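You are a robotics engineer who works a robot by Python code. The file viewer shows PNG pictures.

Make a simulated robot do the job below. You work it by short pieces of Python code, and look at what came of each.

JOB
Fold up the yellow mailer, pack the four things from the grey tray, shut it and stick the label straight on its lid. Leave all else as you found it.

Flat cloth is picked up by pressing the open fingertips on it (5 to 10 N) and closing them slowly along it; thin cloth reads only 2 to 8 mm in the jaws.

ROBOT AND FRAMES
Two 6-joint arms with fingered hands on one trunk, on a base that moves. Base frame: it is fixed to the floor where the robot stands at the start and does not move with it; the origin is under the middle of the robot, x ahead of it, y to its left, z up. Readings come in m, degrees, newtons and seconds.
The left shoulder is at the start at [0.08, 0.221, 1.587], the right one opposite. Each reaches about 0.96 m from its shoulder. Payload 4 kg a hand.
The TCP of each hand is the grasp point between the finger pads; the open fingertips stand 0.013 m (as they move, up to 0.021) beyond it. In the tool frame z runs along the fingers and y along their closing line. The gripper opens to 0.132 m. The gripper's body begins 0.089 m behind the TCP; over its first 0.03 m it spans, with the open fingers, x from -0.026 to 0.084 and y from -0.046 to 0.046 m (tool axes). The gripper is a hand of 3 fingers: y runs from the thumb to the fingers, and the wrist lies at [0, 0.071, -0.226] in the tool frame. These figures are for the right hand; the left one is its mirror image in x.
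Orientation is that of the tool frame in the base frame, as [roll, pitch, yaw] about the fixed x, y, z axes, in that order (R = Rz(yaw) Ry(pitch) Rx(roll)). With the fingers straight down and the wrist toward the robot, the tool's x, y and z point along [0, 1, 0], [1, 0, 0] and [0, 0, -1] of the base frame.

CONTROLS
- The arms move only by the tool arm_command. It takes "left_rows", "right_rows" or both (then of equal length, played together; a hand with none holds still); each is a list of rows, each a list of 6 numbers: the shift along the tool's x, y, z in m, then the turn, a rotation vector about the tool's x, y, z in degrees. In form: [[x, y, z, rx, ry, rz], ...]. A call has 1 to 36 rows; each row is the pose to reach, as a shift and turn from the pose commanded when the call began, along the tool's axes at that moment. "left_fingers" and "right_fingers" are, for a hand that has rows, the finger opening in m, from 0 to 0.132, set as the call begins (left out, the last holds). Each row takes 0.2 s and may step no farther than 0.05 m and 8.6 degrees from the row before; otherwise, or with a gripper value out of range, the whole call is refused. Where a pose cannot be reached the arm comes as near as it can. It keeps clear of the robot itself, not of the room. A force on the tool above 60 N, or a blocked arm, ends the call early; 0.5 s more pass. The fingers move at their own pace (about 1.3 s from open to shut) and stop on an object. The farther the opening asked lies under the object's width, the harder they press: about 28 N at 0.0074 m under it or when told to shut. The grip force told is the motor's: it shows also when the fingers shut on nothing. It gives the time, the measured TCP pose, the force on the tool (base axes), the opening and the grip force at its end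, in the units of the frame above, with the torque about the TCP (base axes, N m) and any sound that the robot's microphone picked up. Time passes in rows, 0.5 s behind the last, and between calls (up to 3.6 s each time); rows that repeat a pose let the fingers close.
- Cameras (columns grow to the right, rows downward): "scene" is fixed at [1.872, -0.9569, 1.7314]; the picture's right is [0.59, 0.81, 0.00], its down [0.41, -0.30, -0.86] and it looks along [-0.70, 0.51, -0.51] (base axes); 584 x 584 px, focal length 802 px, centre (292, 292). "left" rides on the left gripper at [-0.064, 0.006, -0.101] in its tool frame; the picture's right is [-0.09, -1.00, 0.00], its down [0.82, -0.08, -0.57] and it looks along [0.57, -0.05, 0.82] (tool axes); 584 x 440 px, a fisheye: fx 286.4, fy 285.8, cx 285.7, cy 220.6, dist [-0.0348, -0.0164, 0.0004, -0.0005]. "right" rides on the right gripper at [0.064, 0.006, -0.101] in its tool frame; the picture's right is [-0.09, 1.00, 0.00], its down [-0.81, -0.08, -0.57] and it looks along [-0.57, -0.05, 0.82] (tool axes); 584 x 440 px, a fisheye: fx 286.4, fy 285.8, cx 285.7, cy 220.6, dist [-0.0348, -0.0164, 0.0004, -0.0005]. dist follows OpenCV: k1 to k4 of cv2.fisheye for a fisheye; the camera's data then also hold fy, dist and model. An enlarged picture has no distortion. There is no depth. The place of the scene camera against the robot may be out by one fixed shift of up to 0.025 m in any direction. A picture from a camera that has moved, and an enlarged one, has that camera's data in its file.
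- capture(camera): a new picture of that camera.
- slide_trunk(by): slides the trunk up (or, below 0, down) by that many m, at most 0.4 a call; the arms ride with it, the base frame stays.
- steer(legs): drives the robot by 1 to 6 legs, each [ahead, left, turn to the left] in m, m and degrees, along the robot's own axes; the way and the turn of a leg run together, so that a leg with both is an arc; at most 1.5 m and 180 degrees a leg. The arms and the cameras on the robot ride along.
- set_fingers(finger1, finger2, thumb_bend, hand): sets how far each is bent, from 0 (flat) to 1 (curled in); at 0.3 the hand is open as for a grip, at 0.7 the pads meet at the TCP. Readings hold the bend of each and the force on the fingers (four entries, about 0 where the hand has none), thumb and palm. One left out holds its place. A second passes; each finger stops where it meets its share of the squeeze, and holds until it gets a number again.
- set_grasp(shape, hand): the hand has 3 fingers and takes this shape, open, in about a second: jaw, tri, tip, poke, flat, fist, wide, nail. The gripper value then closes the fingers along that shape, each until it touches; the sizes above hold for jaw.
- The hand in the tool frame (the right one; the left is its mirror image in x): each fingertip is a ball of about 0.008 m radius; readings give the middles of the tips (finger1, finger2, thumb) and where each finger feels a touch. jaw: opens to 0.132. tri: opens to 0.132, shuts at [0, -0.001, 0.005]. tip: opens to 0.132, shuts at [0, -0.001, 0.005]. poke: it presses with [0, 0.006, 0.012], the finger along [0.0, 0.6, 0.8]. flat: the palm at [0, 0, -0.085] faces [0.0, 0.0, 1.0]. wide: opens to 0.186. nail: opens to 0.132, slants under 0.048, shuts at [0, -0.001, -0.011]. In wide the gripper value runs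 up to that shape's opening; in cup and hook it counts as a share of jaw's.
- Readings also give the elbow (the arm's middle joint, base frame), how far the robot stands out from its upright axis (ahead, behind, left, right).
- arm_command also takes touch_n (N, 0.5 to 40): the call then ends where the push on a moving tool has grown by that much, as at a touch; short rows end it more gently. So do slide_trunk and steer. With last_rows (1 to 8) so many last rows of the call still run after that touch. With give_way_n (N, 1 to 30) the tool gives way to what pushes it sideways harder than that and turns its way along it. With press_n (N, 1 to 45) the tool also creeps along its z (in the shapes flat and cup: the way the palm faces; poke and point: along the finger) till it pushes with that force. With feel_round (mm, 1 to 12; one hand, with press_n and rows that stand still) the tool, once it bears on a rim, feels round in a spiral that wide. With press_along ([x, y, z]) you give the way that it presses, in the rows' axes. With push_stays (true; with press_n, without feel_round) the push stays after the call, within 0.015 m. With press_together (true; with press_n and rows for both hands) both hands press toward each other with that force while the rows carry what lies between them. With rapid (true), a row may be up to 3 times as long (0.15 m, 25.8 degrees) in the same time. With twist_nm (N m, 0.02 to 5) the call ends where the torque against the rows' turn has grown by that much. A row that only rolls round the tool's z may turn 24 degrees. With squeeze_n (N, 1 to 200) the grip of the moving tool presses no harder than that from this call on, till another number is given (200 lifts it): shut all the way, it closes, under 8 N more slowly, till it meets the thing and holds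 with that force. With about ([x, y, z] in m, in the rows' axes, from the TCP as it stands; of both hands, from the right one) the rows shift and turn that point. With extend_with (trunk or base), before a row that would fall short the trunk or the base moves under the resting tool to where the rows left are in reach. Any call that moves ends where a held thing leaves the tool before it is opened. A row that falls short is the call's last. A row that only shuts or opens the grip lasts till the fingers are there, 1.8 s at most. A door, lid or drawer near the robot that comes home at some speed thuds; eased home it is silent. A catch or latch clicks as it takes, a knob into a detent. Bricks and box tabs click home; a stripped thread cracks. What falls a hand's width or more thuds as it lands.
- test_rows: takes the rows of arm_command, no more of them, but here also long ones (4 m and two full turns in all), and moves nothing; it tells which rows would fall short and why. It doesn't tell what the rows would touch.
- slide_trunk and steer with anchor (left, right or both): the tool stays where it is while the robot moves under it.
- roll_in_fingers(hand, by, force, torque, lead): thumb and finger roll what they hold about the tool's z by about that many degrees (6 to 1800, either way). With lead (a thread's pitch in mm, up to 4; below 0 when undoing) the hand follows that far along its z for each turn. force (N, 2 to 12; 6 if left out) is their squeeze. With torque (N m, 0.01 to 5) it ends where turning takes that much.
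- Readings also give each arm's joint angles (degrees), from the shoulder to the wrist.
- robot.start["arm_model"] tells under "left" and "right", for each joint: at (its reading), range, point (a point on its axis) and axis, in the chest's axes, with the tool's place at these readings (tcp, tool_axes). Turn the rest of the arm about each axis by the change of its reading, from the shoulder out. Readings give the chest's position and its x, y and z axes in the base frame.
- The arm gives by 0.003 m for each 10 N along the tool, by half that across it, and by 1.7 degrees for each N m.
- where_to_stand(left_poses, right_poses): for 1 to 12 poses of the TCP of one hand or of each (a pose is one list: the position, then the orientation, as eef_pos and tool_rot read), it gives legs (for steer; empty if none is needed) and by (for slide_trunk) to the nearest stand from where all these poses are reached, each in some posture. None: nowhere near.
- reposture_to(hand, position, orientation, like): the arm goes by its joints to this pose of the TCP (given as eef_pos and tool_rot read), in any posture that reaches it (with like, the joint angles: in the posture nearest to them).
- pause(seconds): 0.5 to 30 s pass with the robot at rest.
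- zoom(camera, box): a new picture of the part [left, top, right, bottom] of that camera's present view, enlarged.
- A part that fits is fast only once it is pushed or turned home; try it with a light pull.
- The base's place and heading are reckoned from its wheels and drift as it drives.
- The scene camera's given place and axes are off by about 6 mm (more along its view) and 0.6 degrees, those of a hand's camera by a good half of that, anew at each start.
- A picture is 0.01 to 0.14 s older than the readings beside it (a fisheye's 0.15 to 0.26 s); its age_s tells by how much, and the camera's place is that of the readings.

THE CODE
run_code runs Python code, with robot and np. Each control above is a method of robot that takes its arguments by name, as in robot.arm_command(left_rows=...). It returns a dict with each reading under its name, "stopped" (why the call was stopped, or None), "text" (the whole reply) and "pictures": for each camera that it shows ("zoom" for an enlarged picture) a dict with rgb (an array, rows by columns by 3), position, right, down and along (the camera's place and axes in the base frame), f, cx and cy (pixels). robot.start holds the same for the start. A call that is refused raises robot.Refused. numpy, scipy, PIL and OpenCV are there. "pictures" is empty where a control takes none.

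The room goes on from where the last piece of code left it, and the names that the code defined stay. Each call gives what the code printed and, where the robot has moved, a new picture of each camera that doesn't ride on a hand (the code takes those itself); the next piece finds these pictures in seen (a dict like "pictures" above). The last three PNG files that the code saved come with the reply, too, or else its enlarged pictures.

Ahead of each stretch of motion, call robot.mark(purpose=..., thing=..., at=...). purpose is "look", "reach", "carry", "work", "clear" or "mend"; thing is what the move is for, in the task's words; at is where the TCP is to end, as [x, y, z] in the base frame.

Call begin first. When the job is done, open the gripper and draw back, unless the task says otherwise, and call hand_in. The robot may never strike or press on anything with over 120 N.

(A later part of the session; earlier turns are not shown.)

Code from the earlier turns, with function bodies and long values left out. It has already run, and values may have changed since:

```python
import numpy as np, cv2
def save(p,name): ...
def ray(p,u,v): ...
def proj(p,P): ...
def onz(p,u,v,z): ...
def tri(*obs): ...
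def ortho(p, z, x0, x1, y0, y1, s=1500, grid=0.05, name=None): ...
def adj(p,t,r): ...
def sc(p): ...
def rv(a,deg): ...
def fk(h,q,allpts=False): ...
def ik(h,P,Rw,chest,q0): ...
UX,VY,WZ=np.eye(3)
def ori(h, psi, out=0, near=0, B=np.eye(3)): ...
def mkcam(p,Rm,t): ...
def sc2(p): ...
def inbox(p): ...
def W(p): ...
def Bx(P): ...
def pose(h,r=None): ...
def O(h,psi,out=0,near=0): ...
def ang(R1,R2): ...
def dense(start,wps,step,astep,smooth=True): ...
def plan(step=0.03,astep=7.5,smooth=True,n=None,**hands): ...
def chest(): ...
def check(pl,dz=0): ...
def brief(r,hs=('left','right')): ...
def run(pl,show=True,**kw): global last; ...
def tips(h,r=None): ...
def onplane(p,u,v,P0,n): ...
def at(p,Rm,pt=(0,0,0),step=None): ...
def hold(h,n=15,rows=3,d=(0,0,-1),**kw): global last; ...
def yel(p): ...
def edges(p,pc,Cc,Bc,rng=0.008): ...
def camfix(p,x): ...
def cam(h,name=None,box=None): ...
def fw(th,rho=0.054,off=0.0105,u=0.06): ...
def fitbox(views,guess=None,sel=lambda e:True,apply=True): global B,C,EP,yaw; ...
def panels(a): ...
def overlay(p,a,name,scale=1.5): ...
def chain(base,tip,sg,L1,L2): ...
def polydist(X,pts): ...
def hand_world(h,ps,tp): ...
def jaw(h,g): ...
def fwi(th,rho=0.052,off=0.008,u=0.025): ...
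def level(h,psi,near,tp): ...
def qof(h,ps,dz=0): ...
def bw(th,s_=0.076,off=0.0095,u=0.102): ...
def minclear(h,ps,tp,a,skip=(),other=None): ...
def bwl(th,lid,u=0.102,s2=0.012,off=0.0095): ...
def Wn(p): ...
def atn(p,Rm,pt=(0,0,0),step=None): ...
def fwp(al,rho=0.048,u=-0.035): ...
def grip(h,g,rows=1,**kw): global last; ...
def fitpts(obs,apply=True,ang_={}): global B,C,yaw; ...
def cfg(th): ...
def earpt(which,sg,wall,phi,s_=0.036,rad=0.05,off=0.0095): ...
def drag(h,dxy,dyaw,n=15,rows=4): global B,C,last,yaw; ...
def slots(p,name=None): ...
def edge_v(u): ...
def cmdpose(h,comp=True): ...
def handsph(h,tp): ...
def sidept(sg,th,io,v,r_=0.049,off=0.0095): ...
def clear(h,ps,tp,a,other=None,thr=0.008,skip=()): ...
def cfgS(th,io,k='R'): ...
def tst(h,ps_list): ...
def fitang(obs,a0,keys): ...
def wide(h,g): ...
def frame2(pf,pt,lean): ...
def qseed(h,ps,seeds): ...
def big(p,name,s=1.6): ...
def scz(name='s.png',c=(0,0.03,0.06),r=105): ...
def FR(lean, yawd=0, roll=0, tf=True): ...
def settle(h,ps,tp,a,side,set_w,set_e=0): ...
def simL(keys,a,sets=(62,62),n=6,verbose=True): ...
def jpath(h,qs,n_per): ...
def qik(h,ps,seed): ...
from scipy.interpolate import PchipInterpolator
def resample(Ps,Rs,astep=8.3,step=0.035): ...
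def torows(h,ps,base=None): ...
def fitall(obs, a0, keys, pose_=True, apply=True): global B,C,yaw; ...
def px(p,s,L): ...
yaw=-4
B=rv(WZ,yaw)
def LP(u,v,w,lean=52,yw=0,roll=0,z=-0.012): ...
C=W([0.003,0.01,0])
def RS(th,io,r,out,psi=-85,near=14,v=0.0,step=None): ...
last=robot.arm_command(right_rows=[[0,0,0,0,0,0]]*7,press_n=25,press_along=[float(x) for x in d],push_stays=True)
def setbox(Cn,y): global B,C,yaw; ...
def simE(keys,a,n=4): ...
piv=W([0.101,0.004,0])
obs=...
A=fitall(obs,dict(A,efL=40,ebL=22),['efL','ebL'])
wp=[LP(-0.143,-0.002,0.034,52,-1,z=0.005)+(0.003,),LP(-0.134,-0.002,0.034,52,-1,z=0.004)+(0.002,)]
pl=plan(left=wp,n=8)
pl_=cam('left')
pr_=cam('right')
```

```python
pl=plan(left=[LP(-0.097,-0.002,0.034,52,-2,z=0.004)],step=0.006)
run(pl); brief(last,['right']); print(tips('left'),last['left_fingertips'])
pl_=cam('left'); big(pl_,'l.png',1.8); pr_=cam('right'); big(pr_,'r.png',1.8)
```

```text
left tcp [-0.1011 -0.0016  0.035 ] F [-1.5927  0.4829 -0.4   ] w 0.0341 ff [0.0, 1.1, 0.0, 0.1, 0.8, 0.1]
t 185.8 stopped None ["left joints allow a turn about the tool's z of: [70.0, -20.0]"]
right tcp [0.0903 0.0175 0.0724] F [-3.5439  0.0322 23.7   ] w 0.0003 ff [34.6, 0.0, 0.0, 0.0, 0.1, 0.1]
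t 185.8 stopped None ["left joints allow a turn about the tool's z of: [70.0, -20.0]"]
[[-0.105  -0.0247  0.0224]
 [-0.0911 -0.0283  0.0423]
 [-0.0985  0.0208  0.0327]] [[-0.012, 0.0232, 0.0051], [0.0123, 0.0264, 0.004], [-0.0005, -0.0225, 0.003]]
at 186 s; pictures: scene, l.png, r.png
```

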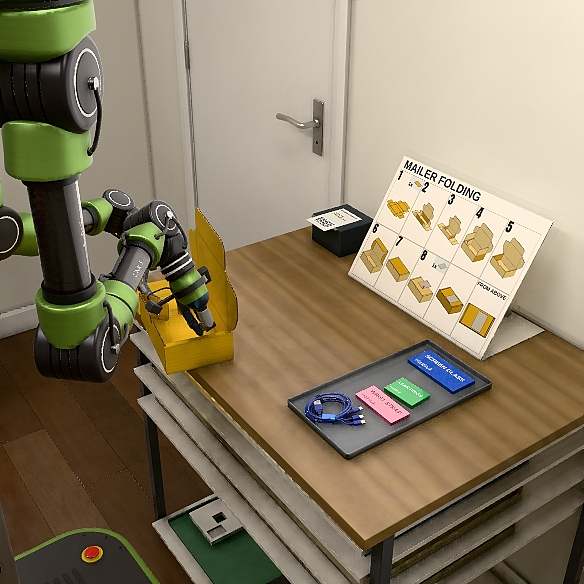

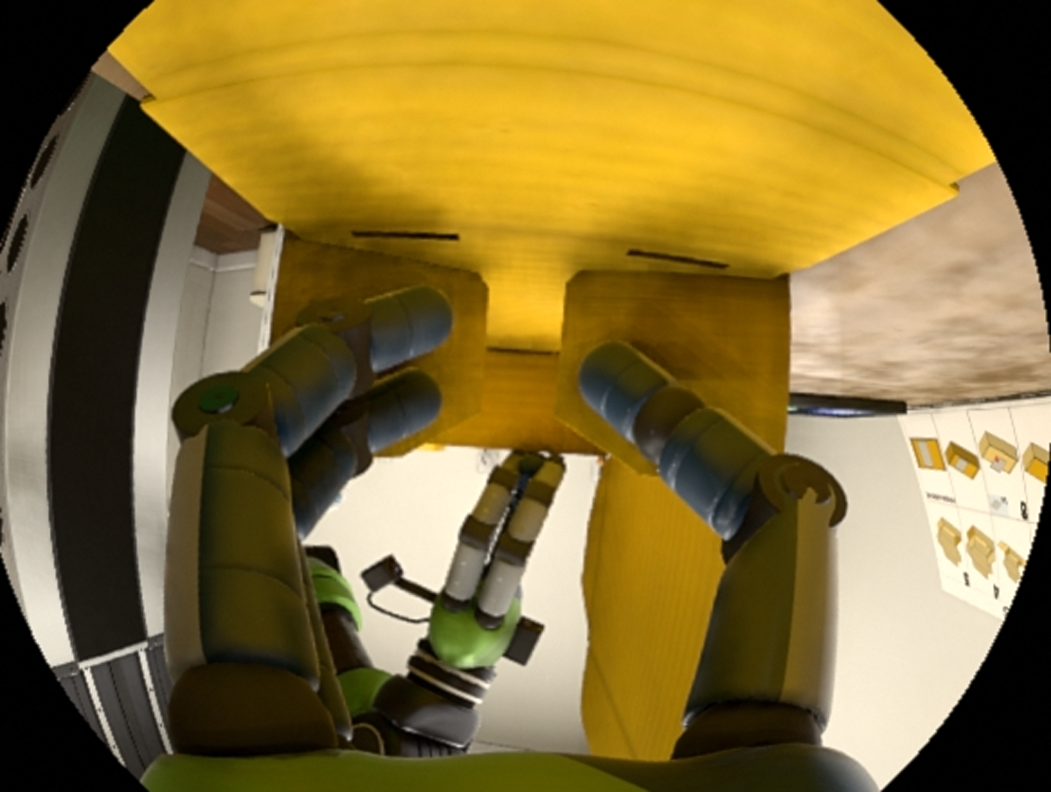

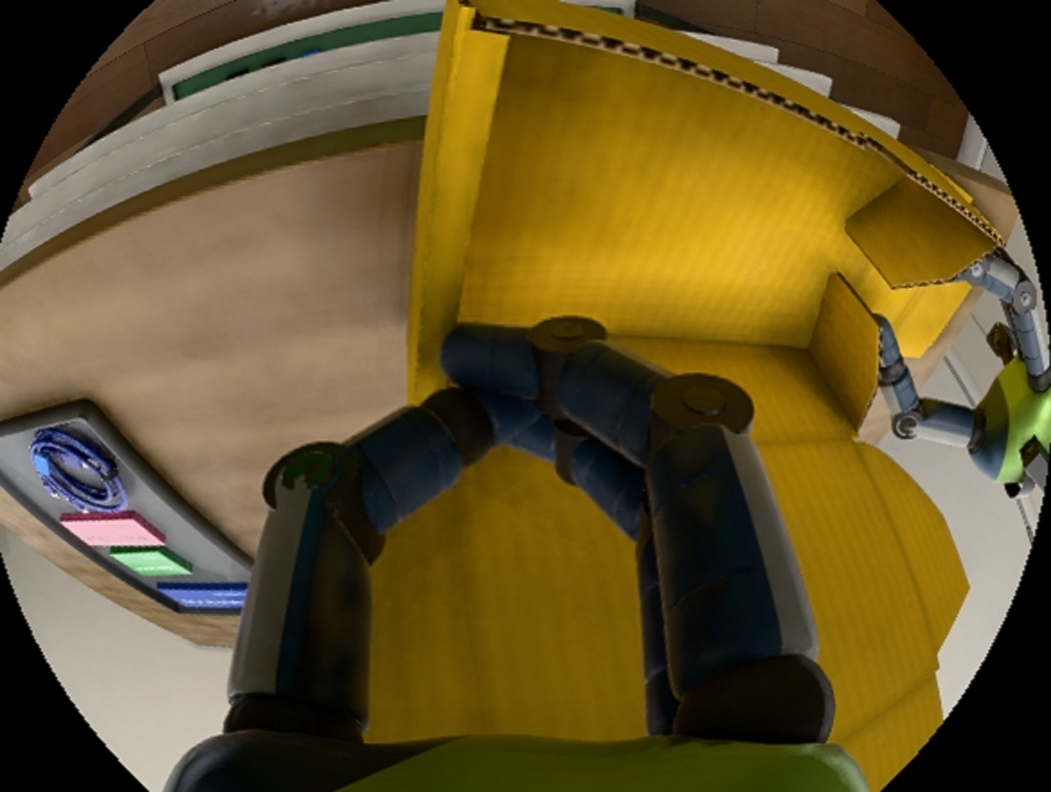

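```python
pA=LP(-0.0825,0.002,0.035,52,-4,z=0.004)
piv=W([0.101,0.006,0]); dy=10.5
rot=lambda p,d:(np.r_[(piv+rv(WZ,d)@(p[0]-piv))[:2],p[0][2]],rv(WZ,d*0.8)@p[1])
pl=plan(left=[pA+(0.005,)]+[rot(pA,dy*s_)+(0.006,) for s_ in (0.33,0.66,1)]); check(pl)
robot.mark(purpose='work',thing='left ears of the yellow mailer',at=[float(x) for x in pl['left'][-1][0]])
run(pl); brief(last,['right'])
setbox(piv+rv(WZ,dy-1)@(C-piv),yaw+dy-1); print(tips('left'),last['left_fingertips'])
pl_=cam('left'); pr_=cam('right'); o=slots(pl_); print(len(o)); 
if len(o)==2: fitpts(o,apply=False)
overlay(pl_,dict(A,efL=135,ebL=130),'l.png',1.8); overlay(pr_,dict(A,efL=135,ebL=130),'r.png',1.8)
```

```text
left rows 9 err 0.0 min margin (21, array([ 22., -10.,   0.,  90.,  63., -74., 151.])) end [ 23. -12.   0.  92.  63. -73. 151.]
every row is in reach
left fingertips at the last pose, as now bent (base frame): [[0.573, -0.358, 0.829], [0.587, -0.364, 0.848], [0.589, -0.312, 0.84]]
left tcp [-0.0815 -0.0292  0.0397] F [-0.0415 -0.2197  0.3   ] w 0.0348 ff [0.0, 0.1, 0.0, 0.0, 0.2, 0.0]
t 189.0 stopped None ["left joints allow a turn about the tool's z of: [70.0, -10.0]"]
right tcp [0.0934 0.0185 0.0496] F [-0.6035  0.6601 -0.2   ] w 0.0003 ff [0.0, 0.0, 0.0, 0.1, 0.1, 0.1]
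t 189.0 stopped None ["left joints allow a turn about the tool's z of: [70.0, -10.0]"]
[[-0.0916 -0.0227  0.0273]
 [-0.0758 -0.0274  0.0456]
 [-0.0794  0.0254  0.0373]] [[-0.0125, 0.0246, 0.0042], [0.0119, 0.0278, 0.0055], [0.0001, -0.0244, 0.0039]]
0
at 190 s; pictures: scene, l.png, r.png
```

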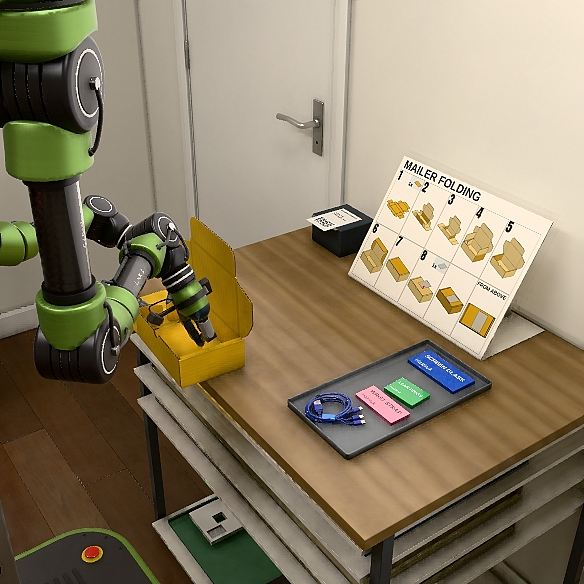

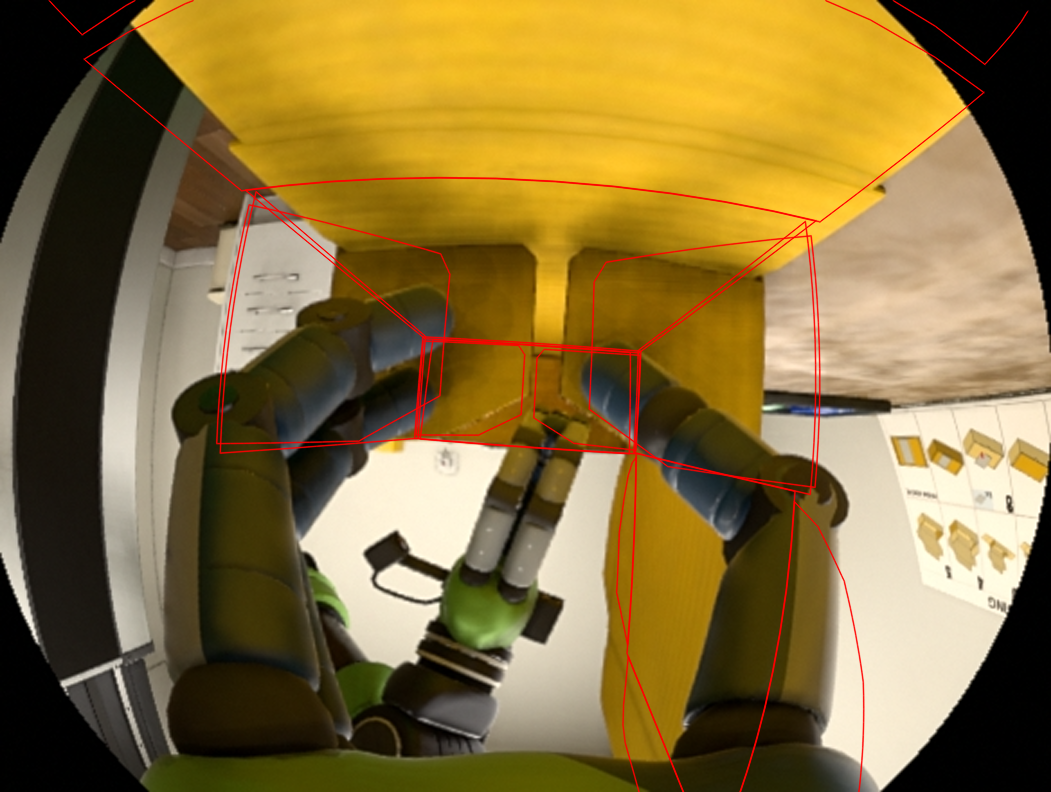

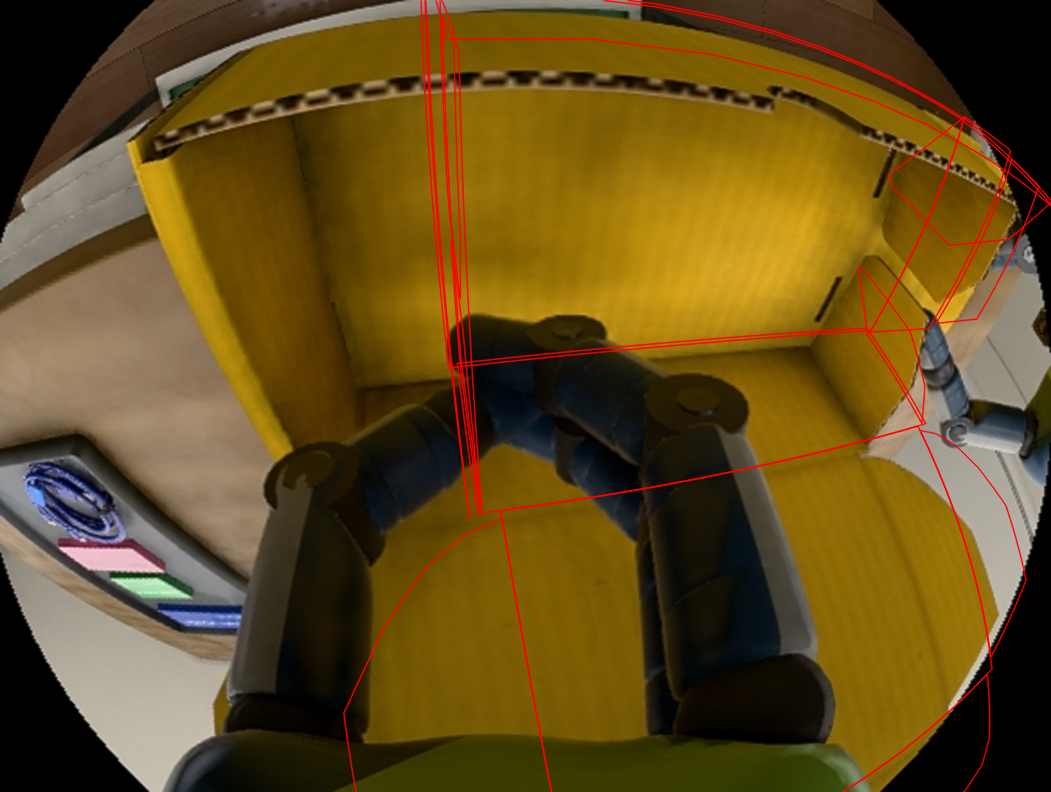

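```python
big(pr_,'r.png',2); big(pl_,'l.png',2); z3=cam('right','z3.png',[130,60,290,220]); print(last['text'])
```

```text
clock: 189.0
left_eef_pos: [0.581, -0.3335, 0.8434]
left_tool_rot: [180.0, -51.6, -11.8]
left_wrist_force: [-0.1, -0.2, 0.3]
left_ft_torque: [-0.01, -0.02, -0.01]
left_gripper_width: 0.0348
left_finger_force: 2.2
left_shape: wide
left_bend: [0.61, 0.58, 0.6]
left_finger forces: [0.0, 0.1, 0.0, 0.0, 0.2, 0.0]
left_fingertips: [[-0.0125, 0.0246, 0.0042], [0.0119, 0.0278, 0.0055], [0.0001, -0.0244, 0.0039]]
left_joint angles: [23.2, -12.1, 0.0, 92.9, 63.1, -73.9, 151.0]
left_elbow: [0.5171, -0.6759, 1.0775]
right_eef_pos: [0.7623, -0.3355, 0.8533]
right_tool_rot: [172.0, 17.3, -92.1]
right_wrist_force: [-0.4, 0.8, -0.2]
right_still pressing with: 25
right_ft_torque: [0.02, -0.02, 0.01]
right_gripper_width: 0.0003
right_finger_force: 27.8
right_shape: jaw
right_bend: [0.77, 0.73, 0.74]
right_finger forces: [0.0, 0.0, 0.0, 0.1, 0.1, 0.1]
right_fingertips: [[0.0123, -0.0054, -0.0014], [-0.012, -0.0001, 0.0031], [-0.0005, 0.0034, -0.001]]
right_joint angles: [-43.8, -8.2, 0.0, 105.0, -35.4, -106.6, -48.0]
right_elbow: [0.9531, -0.6598, 1.0753]
left joints allow a turn about the tool's z of: [70.0, -10.0]
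trunk travel left (down, up): [-0.703, 0.137]
robot x, y, heading: [0.7189, -0.7222, 88.7]
stands out: [0.457, 0.29, 0.4, 0.322]
chest position: [0.7199, -0.7212, 1.4497]
chest axes: [[0.0244, 0.9997, -0.0011], [-0.9997, 0.0244, -0.0004], [-0.0004, 0.0011, 1.0]]
at 192 s; pictures: r.png, l.png, z3.png
```

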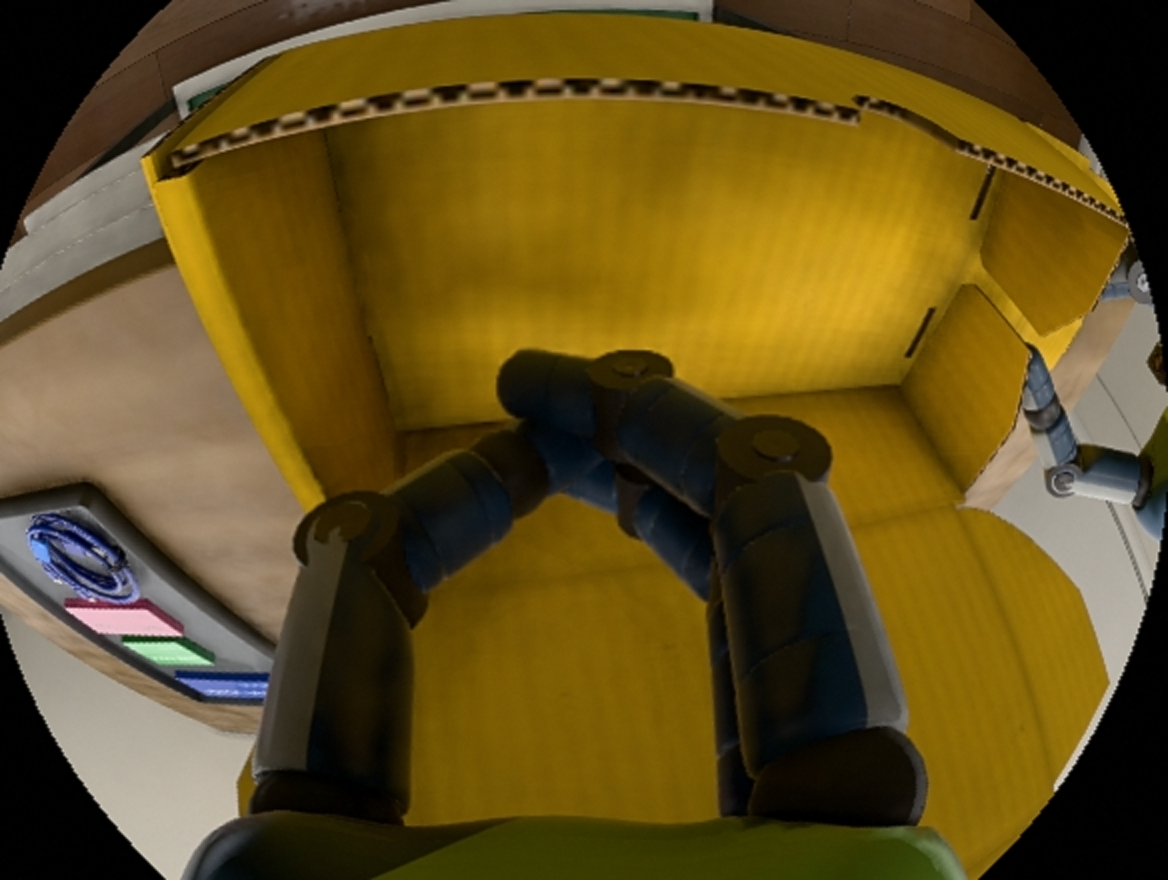

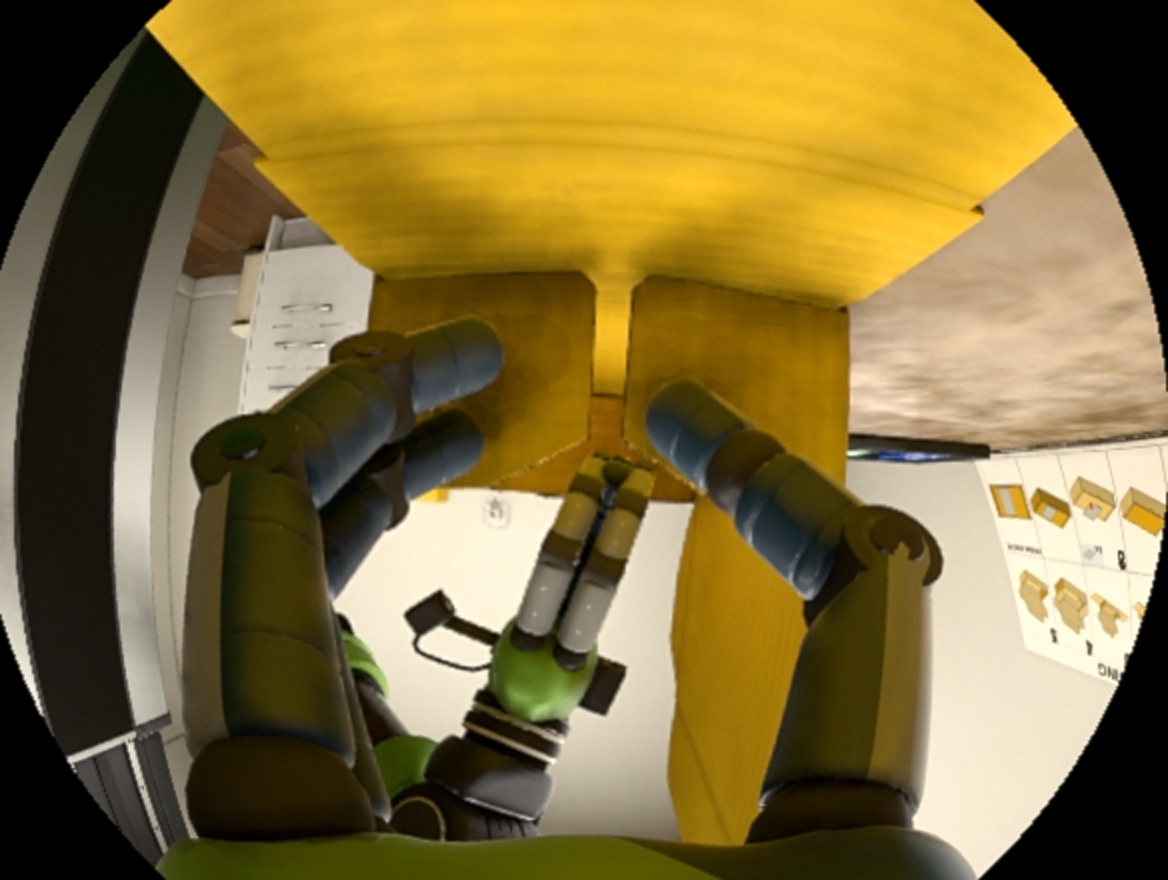

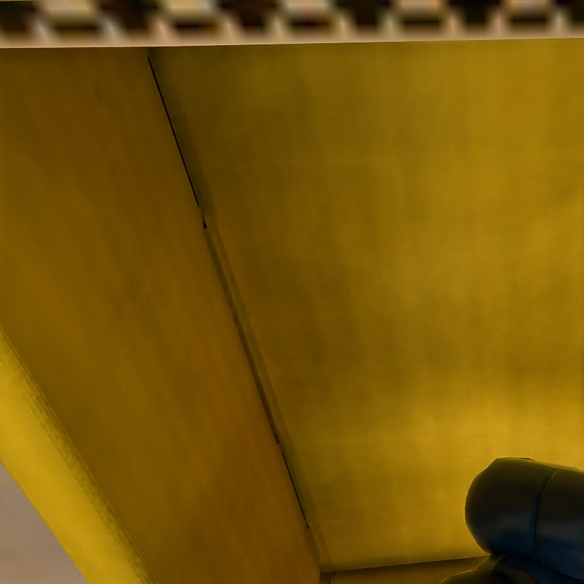

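```python
z1=cam('right','z1.png',[150,75,230,155]); z2=cam('right','z2.png',[165,150,245,230])
C=W([0.04,0,0])
obs=px(pr_,2,[(983,193,None,(-.1025,-.0355,0)),(920,333,None,(-.1025,.0355,0)),(901,386,None,(-.1045,.0663,0)),(957,506,'ebL',5),(400,431,None,(.1015,.0663,0)),(975,284,'ebL',1),(1027,347,'ebL',3),(1042,335,'efL',3)])
obs+=px(pl_,2,[(985,213,'oL',2),(253,161,'oL',1),(583,272,'efL',1),(646,278,'ebL',1),(589,440,'efL',3),(623,440,'ebL',3),(693,502,'b',2)])
A=fitall(obs,dict(A,efL=90,ebL=90),['efL','ebL'])
print(tips('left'),tips('right'),[round(edge_v(u),3) for u in (-.22,-.1,0,.1)]); overlay(pr_,A,'r.png',1.8)
```

```text
shift [0.0024 0.0067 0.    ] turn -0.42 C [ 0.7081 -0.3423  0.8037] yaw -6.79 {'efL': np.float64(80.0), 'ebL': np.float64(82.2)} [-0.3 -4.  -0.2 -1.6 -2.8 -2.2  0.7 -5.2  0.1 -0.8 -5.4  0.1  1.3  2.9 -0.3 -1.7  3.2  2.6 -2.9  0.3 -0.5  0.   1.4  3.4 -0.3  1.3  1.4  5.9  3.4 -1.1]
[[-0.1338 -0.0304  0.0273]
 [-0.118  -0.035   0.0456]
 [-0.122   0.0178  0.0373]] [[0.0595 0.0017 0.0465]
 [0.0517 0.0255 0.0502]
 [0.0498 0.013  0.0511]] [np.float64(-0.042), np.float64(-0.035), np.float64(-0.028), np.float64(-0.022)]
at 195 s; pictures: z1.png, z2.png, r.png
```

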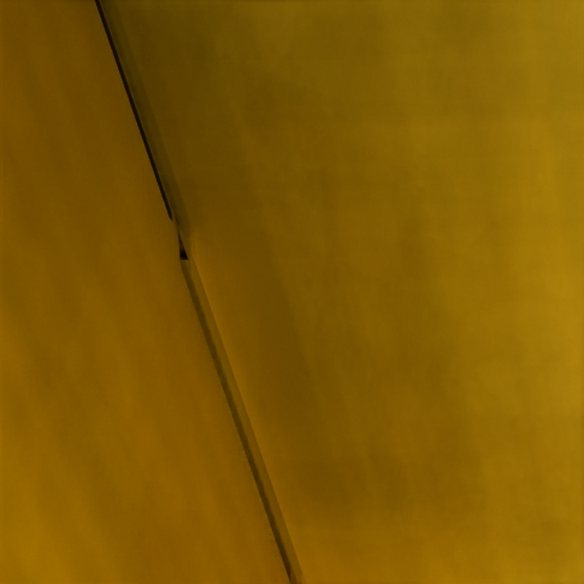

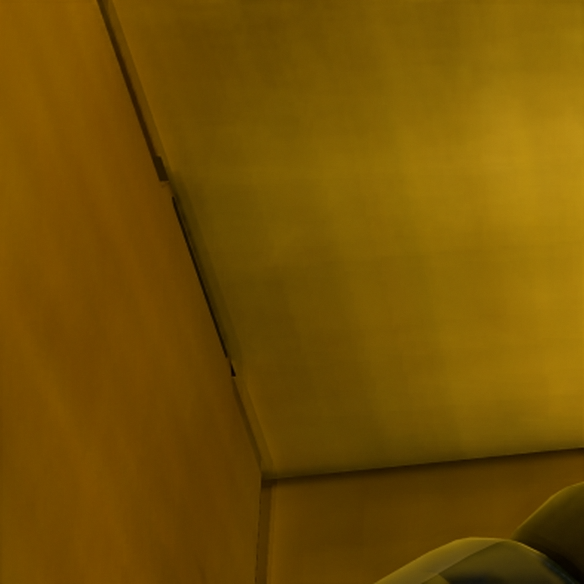

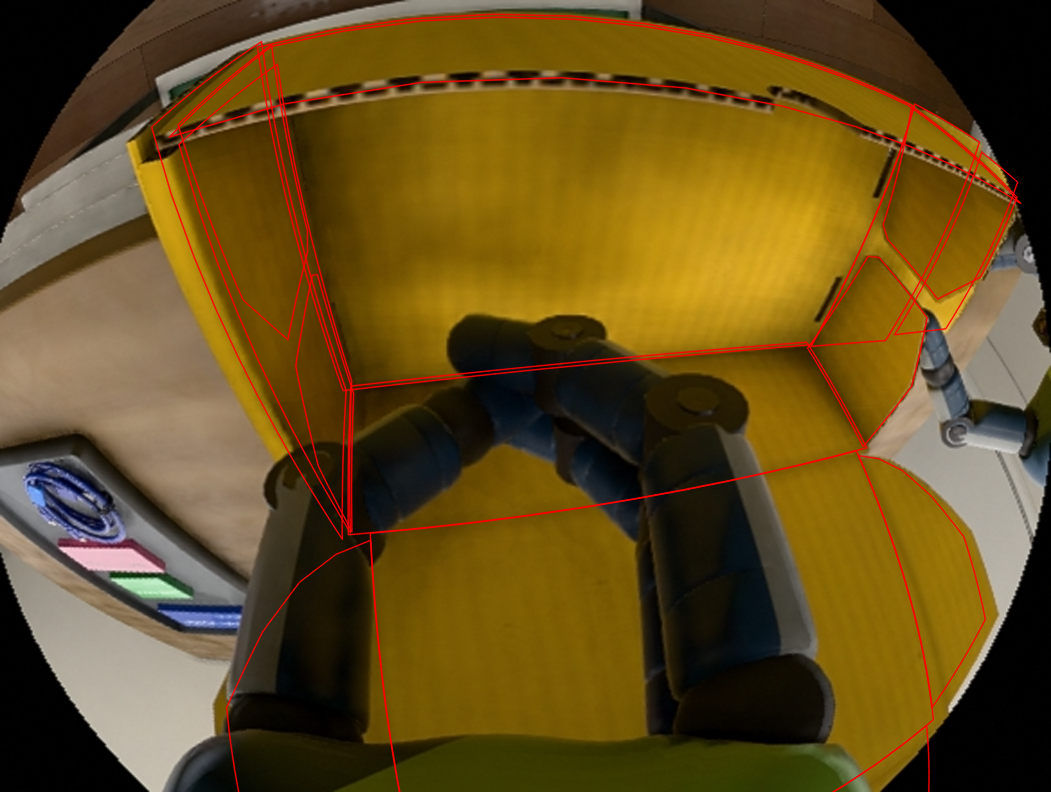

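```python
A=dict(A,efL=75,ebL=75,f=90,b=89,oR=90,iR=180,efR=90,ebR=90)
TRc=[[0.0123,-0.0045,-0.0015],[-0.012,-0.0001,0.003],[-0.0005,0.0034,-0.001]]
TLc=[[-0.0124,0.003,0.0028],[0.012,0.001,0.0035],[0.0,0.001,0.001]]
pR=at([0.1045,0.008,0.0745],O('right',-80,18,14),TRc[0]); print(qof('right',pR),clear('right',pR,TRc,A))
res_=[]
for psi in (-30,-45,-60,-75):
    for out in (40,48,56):
        for near in (0,8,16):
            Rm=O('left',psi,out,near); T=np.array([B.T@Rm@t for t in np.array(TLc)]); i=T[:,0].argmax()
            w0=0.0125+T[i,2]-T[:,2].min()
            ps=at([0.093,-0.008,w0],Rm,TLc[i]); q,e,mg=ik('left',ps[0],ps[1],chest(),[-30,-7,0,98,-8,-80,-82])
            nm,X,Rr=hand_world('left',ps,TLc); n2,X2,R2=hand_world('right',pR,TRc)
            dh=(np.linalg.norm(X[:,None]-X2[None],axis=-1)-Rr[:,None]-R2[None]).min()
            k=np.array([not n.endswith('T') for n in nm]); dp=min((polydist(X[k],p)-Rr[k]).min() for p in panels(A).values())
            if mg>8: print(psi,out,near,i,round(w0,3),np.round(q),round(mg),'hand',round(dh*1000),'box',round(dp*1000),clear('left',ps,TLc,A,thr=0.006))
```

```text
(array([-31., -15.,   0., 116., -30., -97., -65.]), np.float64(0.0), 18) f1T/iR:3 f1T/oR:4
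-30 40 0 1 0.025 [ -34.  -15.    0.  101.   -4.  -49. -107.] 46 hand 19 box -6 cam/f:-6 f2T/iR:2 f2d/iR:3 f2T/efR:3 f2d/efR:3 f1T/base:4 f1T/table:6
-30 40 8 1 0.027 [ -37.  -18.    0.  102.  -12.  -41. -101.] 45 hand 25 box -11 cam/f:-11 f2T/iR:2 f2d/iR:3 f2T/efR:3 f2d/efR:3 f1p/f:4 f1T/base:4
-30 40 16 1 0.028 [-40. -20.   0. 102. -25. -33. -90.] 45 hand 32 box -16 cam/f:-16 f1p/f:-1 f2T/iR:2 f2d/iR:3 f2T/efR:3 f2d/efR:3 f1T/base:4
-30 48 0 1 0.027 [ -30.  -16.    0.   99.    8.  -43. -115.] 48 hand 24 box -6 cam/f:-6 f2T/iR:2 f2T/efR:3 f2d/iR:4 f1T/base:4 f2d/efR:4 f1T/table:6
-30 48 8 1 0.029 [ -32.  -19.    0.  100.    3.  -33. -112.] 47 hand 29 box -9 cam/f:-9 f2T/iR:2 f2T/efR:3 f2d/iR:4 f1T/base:4 f2d/efR:4 f1p/f:4
-30 48 16 1 0.03 [ -34.  -21.    0.   99.   -7.  -23. -105.] 45 hand 30 box -11 cam/f:-11 f1p/f:-1 f2T/iR:2 f2T/efR:3 f2d/iR:4 f1T/base:4 f2d/efR:4
-30 56 0 1 0.029 [ -25.  -16.    0.   96.   23.  -38. -126.] 46 hand 27 box -6 cam/f:-6 f2T/iR:2 f2T/efR:3 f1T/base:4 f2d/iR:5 f2d/efR:5 f1T/table:6
-30 56 8 1 0.031 [ -27.  -19.    0.   96.   23.  -28. -129.] 43 hand 29 box -6 cam/f:-6 f2T/iR:2 f2T/efR:3 f1T/base:4 f2d/iR:5 f1p/f:5 f2d/efR:5
-30 56 16 1 0.032 [ -28.  -20.    0.   95.   26.  -18. -134.] 38 hand 29 box -6 cam/f:-6 f1p/f:1 palm/f:2 f2T/iR:2 f2T/efR:3 f1T/base:4 f2d/iR:5
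-45 40 0 1 0.022 [-36. -13.   0. 101.  -7. -61. -93.] 46 hand 14 box -9 cam/f:-9 f2d/iR:1 f2d/efR:2 f2T/iR:2 f2T/efR:3 f1T/base:4 f2d/oR:5
-45 40 8 1 0.025 [-39. -16.   0. 103. -14. -53. -87.] 44 hand 20 box -9 cam/f:-9 f2d/iR:1 f2d/efR:2 f1p/f:2 f2T/iR:2 f2T/efR:3 f1T/base:4
-45 40 16 1 0.027 [-42. -19.   0. 103. -24. -45. -79.] 44 hand 27 box -4 cam/f:-4 f1p/f:-3 f2d/iR:1 f2d/efR:2 f2T/iR:2 f2T/efR:3 f1T/base:4
-45 48 0 1 0.024 [-31. -14.   0. 100.   3. -54. -99.] 47 hand 19 box -16 cam/f:-16 f2T/iR:2 f2d/iR:3 f2T/efR:3 f2d/efR:3 f1T/base:4
-45 48 8 1 0.026 [-33. -17.   0. 101.  -3. -45. -95.] 46 hand 23 box -12 cam/f:-12 f2T/iR:2 f2d/iR:3 f2T/efR:3 f1p/f:3 f2d/efR:3 f1T/base:4
-45 48 16 1 0.029 [-36. -20.   0. 101. -11. -36. -89.] 46 hand 28 box -9 cam/f:-9 f1p/f:-2 f2T/iR:2 f2d/iR:3 f2T/efR:3 f2d/efR:3 f1T/base:4
-45 56 0 1 0.025 [ -26.  -15.    0.   97.   15.  -48. -107.] 50 hand 21 box -16 cam/f:-16 f2T/iR:2 f2T/efR:3 thp/base:3 f2d/iR:4 f1T/base:4 f2d/efR:4
-45 56 8 1 0.028 [ -28.  -18.    0.   98.   12.  -38. -107.] 48 hand 25 box -14 cam/f:-14 f2T/iR:2 f2T/efR:3 f1p/f:4 f2d/iR:4 f1T/base:4 f2d/efR:4
-45 56 16 1 0.03 [ -30.  -20.    0.   97.    9.  -28. -106.] 46 hand 29 box -13 cam/f:-13 f1p/f:-1 f2T/iR:2 f2T/efR:3 palm/f:3 f2d/iR:4 f1T/base:4
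-60 40 0 1 0.019 [-36. -11.   0. 100.  -7. -71. -81.] 44 hand 9 box -1 f2d/iR:-1 f2d/efR:0 f2T/iR:2 f2T/efR:3 f2d/oR:3 f1T/base:4 cam/f:4
-60 40 8 1 0.022 [-39. -14.   0. 102. -13. -64. -77.] 45 hand 14 box -1 f2d/iR:-1 f2d/efR:0 f2T/iR:2 f2T/efR:3 f2d/oR:3 f1p/f:4 f1T/base:4
-60 40 16 1 0.025 [-42. -17.   0. 103. -20. -57. -70.] 44 hand 21 box -2 f1p/f:-2 f2d/iR:-1 f2d/efR:0 f2T/iR:2 f2T/efR:3 f2d/oR:3 f1T/base:4
-60 48 0 1 0.02 [-31. -12.   0.  99.   2. -65. -86.] 48 hand 13 box -3 cam/f:-3 f2d/iR:2 thp/base:2 f2d/efR:2 f2T/iR:2 f2T/efR:3 f1T/base:4
-60 48 8 1 0.023 [-34. -16.   0. 101.  -3. -56. -83.] 46 hand 18 box 2 f2d/iR:2 cam/f:2 f2d/efR:2 f2T/iR:2 f2T/efR:3 f1T/base:4 f1p/f:4
-60 48 16 1 0.026 [-37. -19.   0. 101. -10. -47. -78.] 46 hand 22 box -2 f1p/f:-2 cam/f:1 f2d/iR:2 f2d/efR:2 f2T/iR:2 f2T/efR:3 f1T/base:4
-60 56 0 1 0.021 [-27. -13.   0.  96.  12. -59. -93.] 51 hand 17 box -5 cam/f:-5 thp/base:-4 thp/table:-2 thd/base:1 f2T/iR:2 thd/table:3 f2T/efR:3
-60 56 8 1 0.024 [-29. -16.   0.  98.   9. -50. -92.] 49 hand 20 box -10 cam/f:-10 thp/base:0 thp/table:2 f2T/iR:2 f2T/efR:3 f2d/iR:3 f2d/efR:4
-60 56 16 1 0.027 [-31. -19.   0.  99.   5. -40. -90.] 47 hand 24 box -5 cam/f:-5 f1p/f:-1 f2T/iR:2 f2T/efR:3 f2d/iR:3 palm/f:3 f2d/efR:4
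-75 40 0 1 0.015 [-36.  -8.   0.  98.  -4. -81. -71.] 34 hand 4 box -2 f2d/iR:-2 f2d/efR:-1 f1d/iR:1 f1d/efR:2 f2d/oR:2 f2T/iR:2 f2p/iR:3
-75 40 8 1 0.018 [-39. -12.   0. 101.  -9. -74. -67.] 41 hand 9 box -2 f2d/iR:-2 f2d/efR:-1 f1d/iR:1 f1d/efR:2 f2d/oR:2 f2T/iR:2 f2p/iR:3
-75 40 16 1 0.021 [-42. -15.   0. 103. -15. -67. -61.] 44 hand 15 box -2 f2d/iR:-2 f2d/efR:-1 f1d/iR:1 f1p/f:1 f1d/efR:2 f2d/oR:2 f2T/iR:2
-75 48 0 1 0.015 [-31. -10.   0.  97.   4. -75. -76.] 40 hand 9 box -3 thp/base:-3 thp/table:-1 thd/base:1 f2d/iR:1 f2d/efR:1 f2T/iR:2 thd/table:3
-75 48 8 1 0.019 [-34. -13.   0. 100.  -0. -67. -73.] 47 hand 13 box 0 thp/base:0 f2d/iR:1 f2d/efR:1 thp/table:2 f2T/iR:2 f2T/efR:3 thd/base:3
-75 48 16 1 0.022 [-36. -17.   0. 101.  -6. -58. -69.] 46 hand 17 box 1 f2d/iR:1 f2d/efR:1 f1p/f:2 f2T/iR:2 f2T/efR:3 thp/base:3 f1d/iR:4
-75 56 0 1 0.016 [-27. -11.   0.  95.  13. -69. -82.] 46 hand 14 box -10 thp/base:-10 thp/table:-8 thd/base:-4 thd/table:-2 cam/f:0 f2T/iR:2 f2d/iR:3
-75 56 8 1 0.019 [-29. -14.   0.  97.  10. -61. -81.] 50 hand 16 box -7 thp/base:-7 thp/table:-5 cam/f:-2 thd/base:-2 thd/table:0 f2T/iR:2 f2d/iR:3
-75 56 16 1 0.022 [-31. -17.   0.  99.   6. -51. -80.] 48 hand 20 box -3 thp/base:-3 thp/table:-1 palm/f:0 thd/base:1 f1p/f:2 f2T/iR:2 f2d/iR:3
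at 195 s; pictures: none, as the robot has not moved
```

```python
def hh(psL,tpL,psR,tpR):
    nm,X,Rr=hand_world('left',psL,tpL); n2,X2,R2=hand_world('right',psR,tpR)
    D=np.linalg.norm(X[:,None]-X2[None],axis=-1)-Rr[:,None]-R2[None]; i,j=np.unravel_index(D.argmin(),D.shape); return round(D.min()*1000),nm[i],n2[j]
for o_ in (18,24,30):
    pR=at([0.1048,0.016,0.0745],O('right',-80,o_,14),TRc[0]); print(o_,qof('right',pR),clear('right',pR,TRc,A,thr=0.012))
pR=at([0.1048,0.016,0.0745],O('right',-80,26,14),TRc[0])
for psi,out,near,v,w in ((-66,45,6,0.004,0.022),(-62,45,5,0.006,0.023),(-66,46,8,0.004,0.024),(-60,44,4,0.010,0.022)):
    pL=at([0.093,v,w],O('left',psi,out,near),TLc[1]); print(psi,out,near,hh(pL,TLc,pR,TRc),clear('left',pL,TLc,A,thr=0.012))
```

```text
18 (array([-30., -14.,   0., 115., -29., -96., -66.]), np.float64(0.0), 19) f1T/iR:3 f1T/oR:3 f2T/iR:9 f1d/iR:10 thT/iR:10 thd/iR:11 f1d/oR:11
24 (array([-26., -16.,   0., 117., -24., -91., -68.]), np.float64(0.0), 24) f1T/iR:3 f1T/oR:3 f1d/iR:10 f2T/iR:10 thd/iR:11 thT/iR:11 thd/oR:11
30 (array([-21., -18.,   0., 118., -17., -86., -72.]), np.float64(0.0), 29) f1T/iR:3 f1T/oR:3 f1d/iR:11 f2T/iR:11 thd/iR:11 thd/oR:11 f1d/oR:12
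-66 45 6 (11, 'f2p', 'f1d') cam/f:-3 f2d/iR:0 f2d/efR:1 f2d/ebR:2 f2T/iR:2 f2T/ebR:3 f2d/oR:4
-62 45 5 (10, 'f2p', 'f1d') cam/f:-8 f2d/iR:1 f2d/efR:1 f2d/ebR:2 f2T/iR:2 f2T/ebR:3 f2d/oR:5
-66 46 8 (12, 'f2p', 'f1d') cam/f:-4 f2d/iR:1 f2d/efR:1 f2T/iR:2 f2d/ebR:3 f2T/ebR:3 f2d/oR:5
-60 44 4 (8, 'f2p', 'f1d') cam/f:-10 f2d/iR:1 f2d/ebR:2 f2d/efR:2 f2T/iR:2 f2T/ebR:3 f2d/oR:5
at 195 s; pictures: none, as the robot has not moved
```

```python
from scipy.optimize import differential_evolution
PA=panels(A); pR=at([0.1048,0.016,0.0745],O('right',-80,26,14),TRc[0]); n2,X2,R2=hand_world('right',pR,TRc)
def Lpose(x):
    Rm=O('left',*x[:3]); T=np.array([B.T@Rm@t for t in np.array(TLc)]); i=T[:,0].argmax()
    return at([0.093,x[3],x[4]],Rm,TLc[i])
def score(x):
    ps=Lpose(x); nm,X,Rr=hand_world('left',ps,TLc)
    dh=(np.linalg.norm(X[:,None]-X2[None],axis=-1)-Rr[:,None]-R2[None]).min()
    k=np.array([n in('cam','palm','box','wrist') or n.endswith('p') for n in nm]); dp=min((polydist(X[k],PA[p])-Rr[k]).min() for p in ('f','b','l','base','iR','efL','ebL','wL'))
    db=(X[:,2]-Rr).min(); kd=np.array([n.endswith('d') for n in nm]); dd=(polydist(X[kd],PA['iR'])-Rr[kd]).min()
    return -min(dh*0.6,dp,db+0.005,dd+0.008)+0.1*max(0,x[4]-0.022)
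r_=differential_evolution(score,[(-100,-10),(20,60),(-15,25),(-0.035,0.035),(0.012,0.034)],seed=1,maxiter=40,popsize=12,tol=1e-4,polish=False)
print(np.round(r_.x,3),r_.fun); pL=Lpose(r_.x); print(hh(pL,TLc,pR,TRc),clear('left',pL,TLc,A,thr=0.014), ik('left',pL[0],pL[1],chest(),[-30,-7,0,98,-8,-80,-82]))
```

```text
[-12.494  56.009 -14.601  -0.005   0.034] -0.01272754760226638
(29, 'f2d', 'f1T') f2T/iR:3 f2T/efR:3 f2d/iR:6 f2d/efR:6 f2T/oR:7 f2T/ebR:7 f1T/base:9 (array([ -20.682 ,  -12.1645,    0.    ,   92.7154,   35.5658,  -45.2747, -144.0103]), np.float64(8.725365935112832e-16), np.float64(27.98972420880628))
at 195 s; pictures: none, as the robot has not moved
```

```python
for b in ([(-100,-40),(20,60),(-15,25),(-0.035,0.035),(0.012,0.024)],[(-40,10),(20,60),(-25,25),(-0.035,0.035),(0.012,0.026)]):
    r_=differential_evolution(score,b,seed=2,maxiter=30,popsize=12,tol=1e-4,polish=False)
    print(np.round(r_.x,3),round(r_.fun,4)); pL=Lpose(r_.x); print(hh(pL,TLc,pR,TRc),clear('left',pL,TLc,A,thr=0.016), np.round(ik('left',pL[0],pL[1],chest(),[-30,-7,0,98,-8,-80,-100])[0]))
```

```text
[-85.913  47.875 -13.709  -0.031   0.024] -0.0083
(16, 'f2p', 'f1d') f1d/iR:0 f2d/iR:0 f1d/efR:1 f2d/efR:1 f2T/iR:2 f1T/iR:3 f2T/efR:3 [-29.  -4.   0.  94.  12. -96. -68.]
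[-12.384  37.689 -22.672  -0.017   0.026] -0.0118
(23, 'f2p', 'f1d') f2T/iR:2 f2T/efR:3 f2d/iR:4 f2d/efR:5 f2T/oR:7 f1T/base:7 f2d/oR:8 [ -28.   -7.    0.   95.   14.  -63. -131.]
at 195 s; pictures: none, as the robot has not moved
```

```python
xL=[-12,38,-22,-0.017,0.026]; pL=Lpose(xL); pL0=(pL[0]+B@[-0.016,0,0.002],pL[1])
cp,cR=chest(); P0,R0=pose('left'); q0=qik('left',(P0,R0),last['left_joint angles']); q3=qik('left',pL0,[-28,-7,0,95,14,-63,-131])
N=200; t=np.linspace(0,1,N+1); sp=np.clip((t-0.07)/0.75,0,1)
Rs=[cR@fk('left',q0+(q3-q0)*x)[1] for x in sp]
Pk=PchipInterpolator([0,0.06,0.16,0.45,0.72,0.86,1],np.array([Bx(P0),[-0.148,-0.008,0.06],[-0.16,-0.015,0.105],[-0.11,-0.025,0.12],[-0.01,-0.02,0.11],[0.05,-0.02,0.075],Bx(pL0[0])]))
Ps=[W(p) for p in Pk(t)]
pls=resample(Ps,Rs,astep=8.2,step=0.03); print(len(pls))
q=q0
for i,(P,Rm) in enumerate(pls):
    q,e,mg=ik('left',P,Rm,(cp,cR),q)
    print(i,np.round(Bx(P),3),np.round(q),round(mg),hh((P,Rm),TLc,pR,TRc)[0],clear('left',(P,Rm),jaw('left',0.03) if i<4 else TLc,A,thr=0.02))
```

```text
46
0 [-0.148 -0.008  0.06 ] [ 26. -11.   0.  96.  62. -78. 153.] 19 212 thT/ebL:17 f2T/efL:17
1 [-0.153 -0.009  0.072] [ 26. -12.   0. 100.  60. -80. 150.] 22 214 
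2 [-0.155 -0.011  0.082] [ 25. -13.   0. 104.  59. -82. 146.] 26 216 
3 [-0.158 -0.012  0.092] [ 23. -14.   0. 108.  57. -83. 141.] 31 217 
4 [-0.159 -0.014  0.1  ] [ 22. -15.   0. 112.  56. -84. 136.] 31 219 
5 [-0.16  -0.015  0.105] [ 20. -16.   0. 115.  55. -85. 131.] 30 217 
6 [-0.16  -0.016  0.107] [ 19. -17.   0. 117.  53. -85. 125.] 30 211 
7 [-0.159 -0.017  0.108] [ 17. -18.   0. 120.  52. -85. 119.] 27 206 
8 [-0.158 -0.018  0.11 ] [ 15. -20.   0. 122.  51. -84. 112.] 25 200 
9 [-0.156 -0.018  0.112] [ 13. -22.   0. 123.  49. -84. 105.] 24 194 
10 [-0.153 -0.019  0.113] [ 11. -24.   0. 125.  48. -83.  98.] 22 189 
11 [-0.151 -0.02   0.114] [  9. -25.   0. 126.  47. -82.  91.] 21 184 
12 [-0.148 -0.021  0.115] [  8. -27.   0. 127.  46. -81.  84.] 20 180 
13 [-0.144 -0.022  0.116] [  6. -29.   0. 128.  45. -80.  76.] 19 176 
14 [-0.141 -0.022  0.117] [  5. -31.   0. 129.  44. -79.  69.] 18 172 
15 [-0.137 -0.023  0.118] [  4. -32.   0. 129.  43. -77.  60.] 18 170 
16 [-0.133 -0.024  0.118] [  3. -34.   0. 129.  42. -76.  52.] 18 168 
17 [-0.129 -0.024  0.119] [  2. -35.   0. 128.  41. -75.  44.] 19 166 
18 [-0.124 -0.024  0.119] [  2. -36.   0. 128.  41. -75.  35.] 19 166 
19 [-0.12  -0.025  0.12 ] [  3. -37.   0. 127.  40. -74.  26.] 20 165 
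20 [-0.116 -0.025  0.12 ] [  4. -38.   0. 126.  40. -74.  16.] 21 163 
21 [-0.112 -0.025  0.12 ] [  5. -38.   0. 126.  40. -74.   7.] 21 163 
22 [-0.107 -0.025  0.12 ] [  6. -38.   0. 125.  39. -75.  -3.] 22 166 
23 [-0.103 -0.025  0.12 ] [  8. -37.   0. 123.  39. -75. -13.] 24 163 
24 [-0.097 -0.025  0.12 ] [  9. -37.   0. 122.  38. -76. -22.] 25 157 
25 [-0.092 -0.024  0.119] [ 10. -36.   0. 121.  38. -76. -31.] 26 151 
26 [-0.086 -0.024  0.119] [ 11. -35.   0. 120.  37. -77. -39.] 27 145 
27 [-0.079 -0.023  0.119] [ 11. -34.   0. 119.  36. -77. -47.] 28 139 thp/f:19
28 [-0.073 -0.023  0.118] [ 11. -33.   0. 118.  35. -77. -55.] 29 133 thp/f:18
29 [-0.066 -0.023  0.117] [ 10. -31.   0. 117.  34. -77. -62.] 30 126 thp/f:18
30 [-0.059 -0.022  0.117] [  9. -30.   0. 117.  34. -78. -69.] 30 120 thp/f:19
31 [-0.052 -0.022  0.116] [  8. -28.   0. 116.  33. -77. -75.] 31 114 
32 [-0.045 -0.021  0.115] [  7. -27.   0. 115.  32. -77. -81.] 32 108 
33 [-0.037 -0.021  0.114] [  5. -25.   0. 115.  31. -77. -87.] 32 102 
34 [-0.03  -0.02   0.113] [  3. -23.   0. 114.  29. -77. -93.] 33 97 
35 [-0.023 -0.02   0.112] [  1. -22.   0. 114.  28. -77. -99.] 33 89 
36 [-0.016 -0.02   0.111] [  -1.  -20.    0.  113.   27.  -77. -104.] 34 81 
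37 [-0.009 -0.02   0.11 ] [  -3.  -18.    0.  113.   26.  -77. -109.] 34 72 
38 [-0.001 -0.02   0.108] [  -6.  -17.    0.  113.   24.  -77. -114.] 34 63 
39 [ 0.007 -0.02   0.105] [  -9.  -15.    0.  112.   23.  -77. -119.] 35 54 
40 [ 0.016 -0.02   0.101] [ -12.  -14.    0.  111.   21.  -76. -124.] 36 45 
41 [ 0.025 -0.02   0.096] [ -15.  -12.    0.  110.   19.  -75. -128.] 37 37 
42 [ 0.033 -0.02   0.091] [ -19.  -11.    0.  109.   17.  -75. -133.] 38 32 
43 [ 0.047 -0.02   0.08 ] [ -22.  -10.    0.  107.   16.  -73. -135.] 37 26 palm/l:18
44 [ 0.06  -0.02   0.053] [ -24.   -9.    0.  102.   15.  -68. -133.] 39 26 palm/l:16 f1d/f:18
45 [ 0.065 -0.02   0.024] [ -25.   -8.    0.   97.   15.  -63. -134.] 38 35 f1T/base:9 f1T/table:12 f1p/f:12 palm/l:14 thT/base:16 f1d/f:16 thd/base:16
at 195 s; pictures: none, as the robot has not moved
```

```python
k=int(0.72*N); plL=resample(Ps[:k+1],Rs[:k+1],astep=10.5,step=0.03)
TRc=[list(x) for x in last['right_fingertips']]
plR=plan(right=[at([0.066,0.006,0.072],O('right',-83,15,15),TRc[0]),at([0.085,0.012,0.085],O('right',-81,21,14),TRc[0]),at([0.1045,0.016,0.081],O('right',-80,26,14),TRc[0])],n=12)['right']
plR=plR+[plR[-1]]*(len(plL)-len(plR))
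rows=np.array(torows('left',plL)); print(len(rows),np.round(np.linalg.norm(np.diff(rows[:,3:],axis=0),axis=1),1))
print([clear('right',p,TRc,A,thr=0.008) for p in plR[:12]])
pl={'left':plL,'right':plR}; print(robot.test_rows(left_rows=torows('left',plL),right_rows=torows('right',plR))['text'][:300])
```

```text
30 [ 8.7 10.3 10.3 10.3 10.3 10.3 10.3 10.3 10.3 10.3 10.3 10.3 10.4 10.4 10.4 10.4 10.5 10.5 10.6 10.8 10.9 11.2 11.5 12.  12.7 13.8 15.4 17.8 21.4]
['thp/iR:8', '', '', '', '', '', '', '', '', '', '', '']
every row is in reach
left fingertips at the last pose, as now bent (base frame): [[0.706, -0.384, 0.924], [0.714, -0.365, 0.937], [0.691, -0.352, 0.894]]
right fingertips at the last pose, as now bent (base frame): [[0.813, -0.34, 0.885], [0.806, -0.316, 0.891], [0.805, -0.329, 0.892]]
at 197 s; pictures: scene
```

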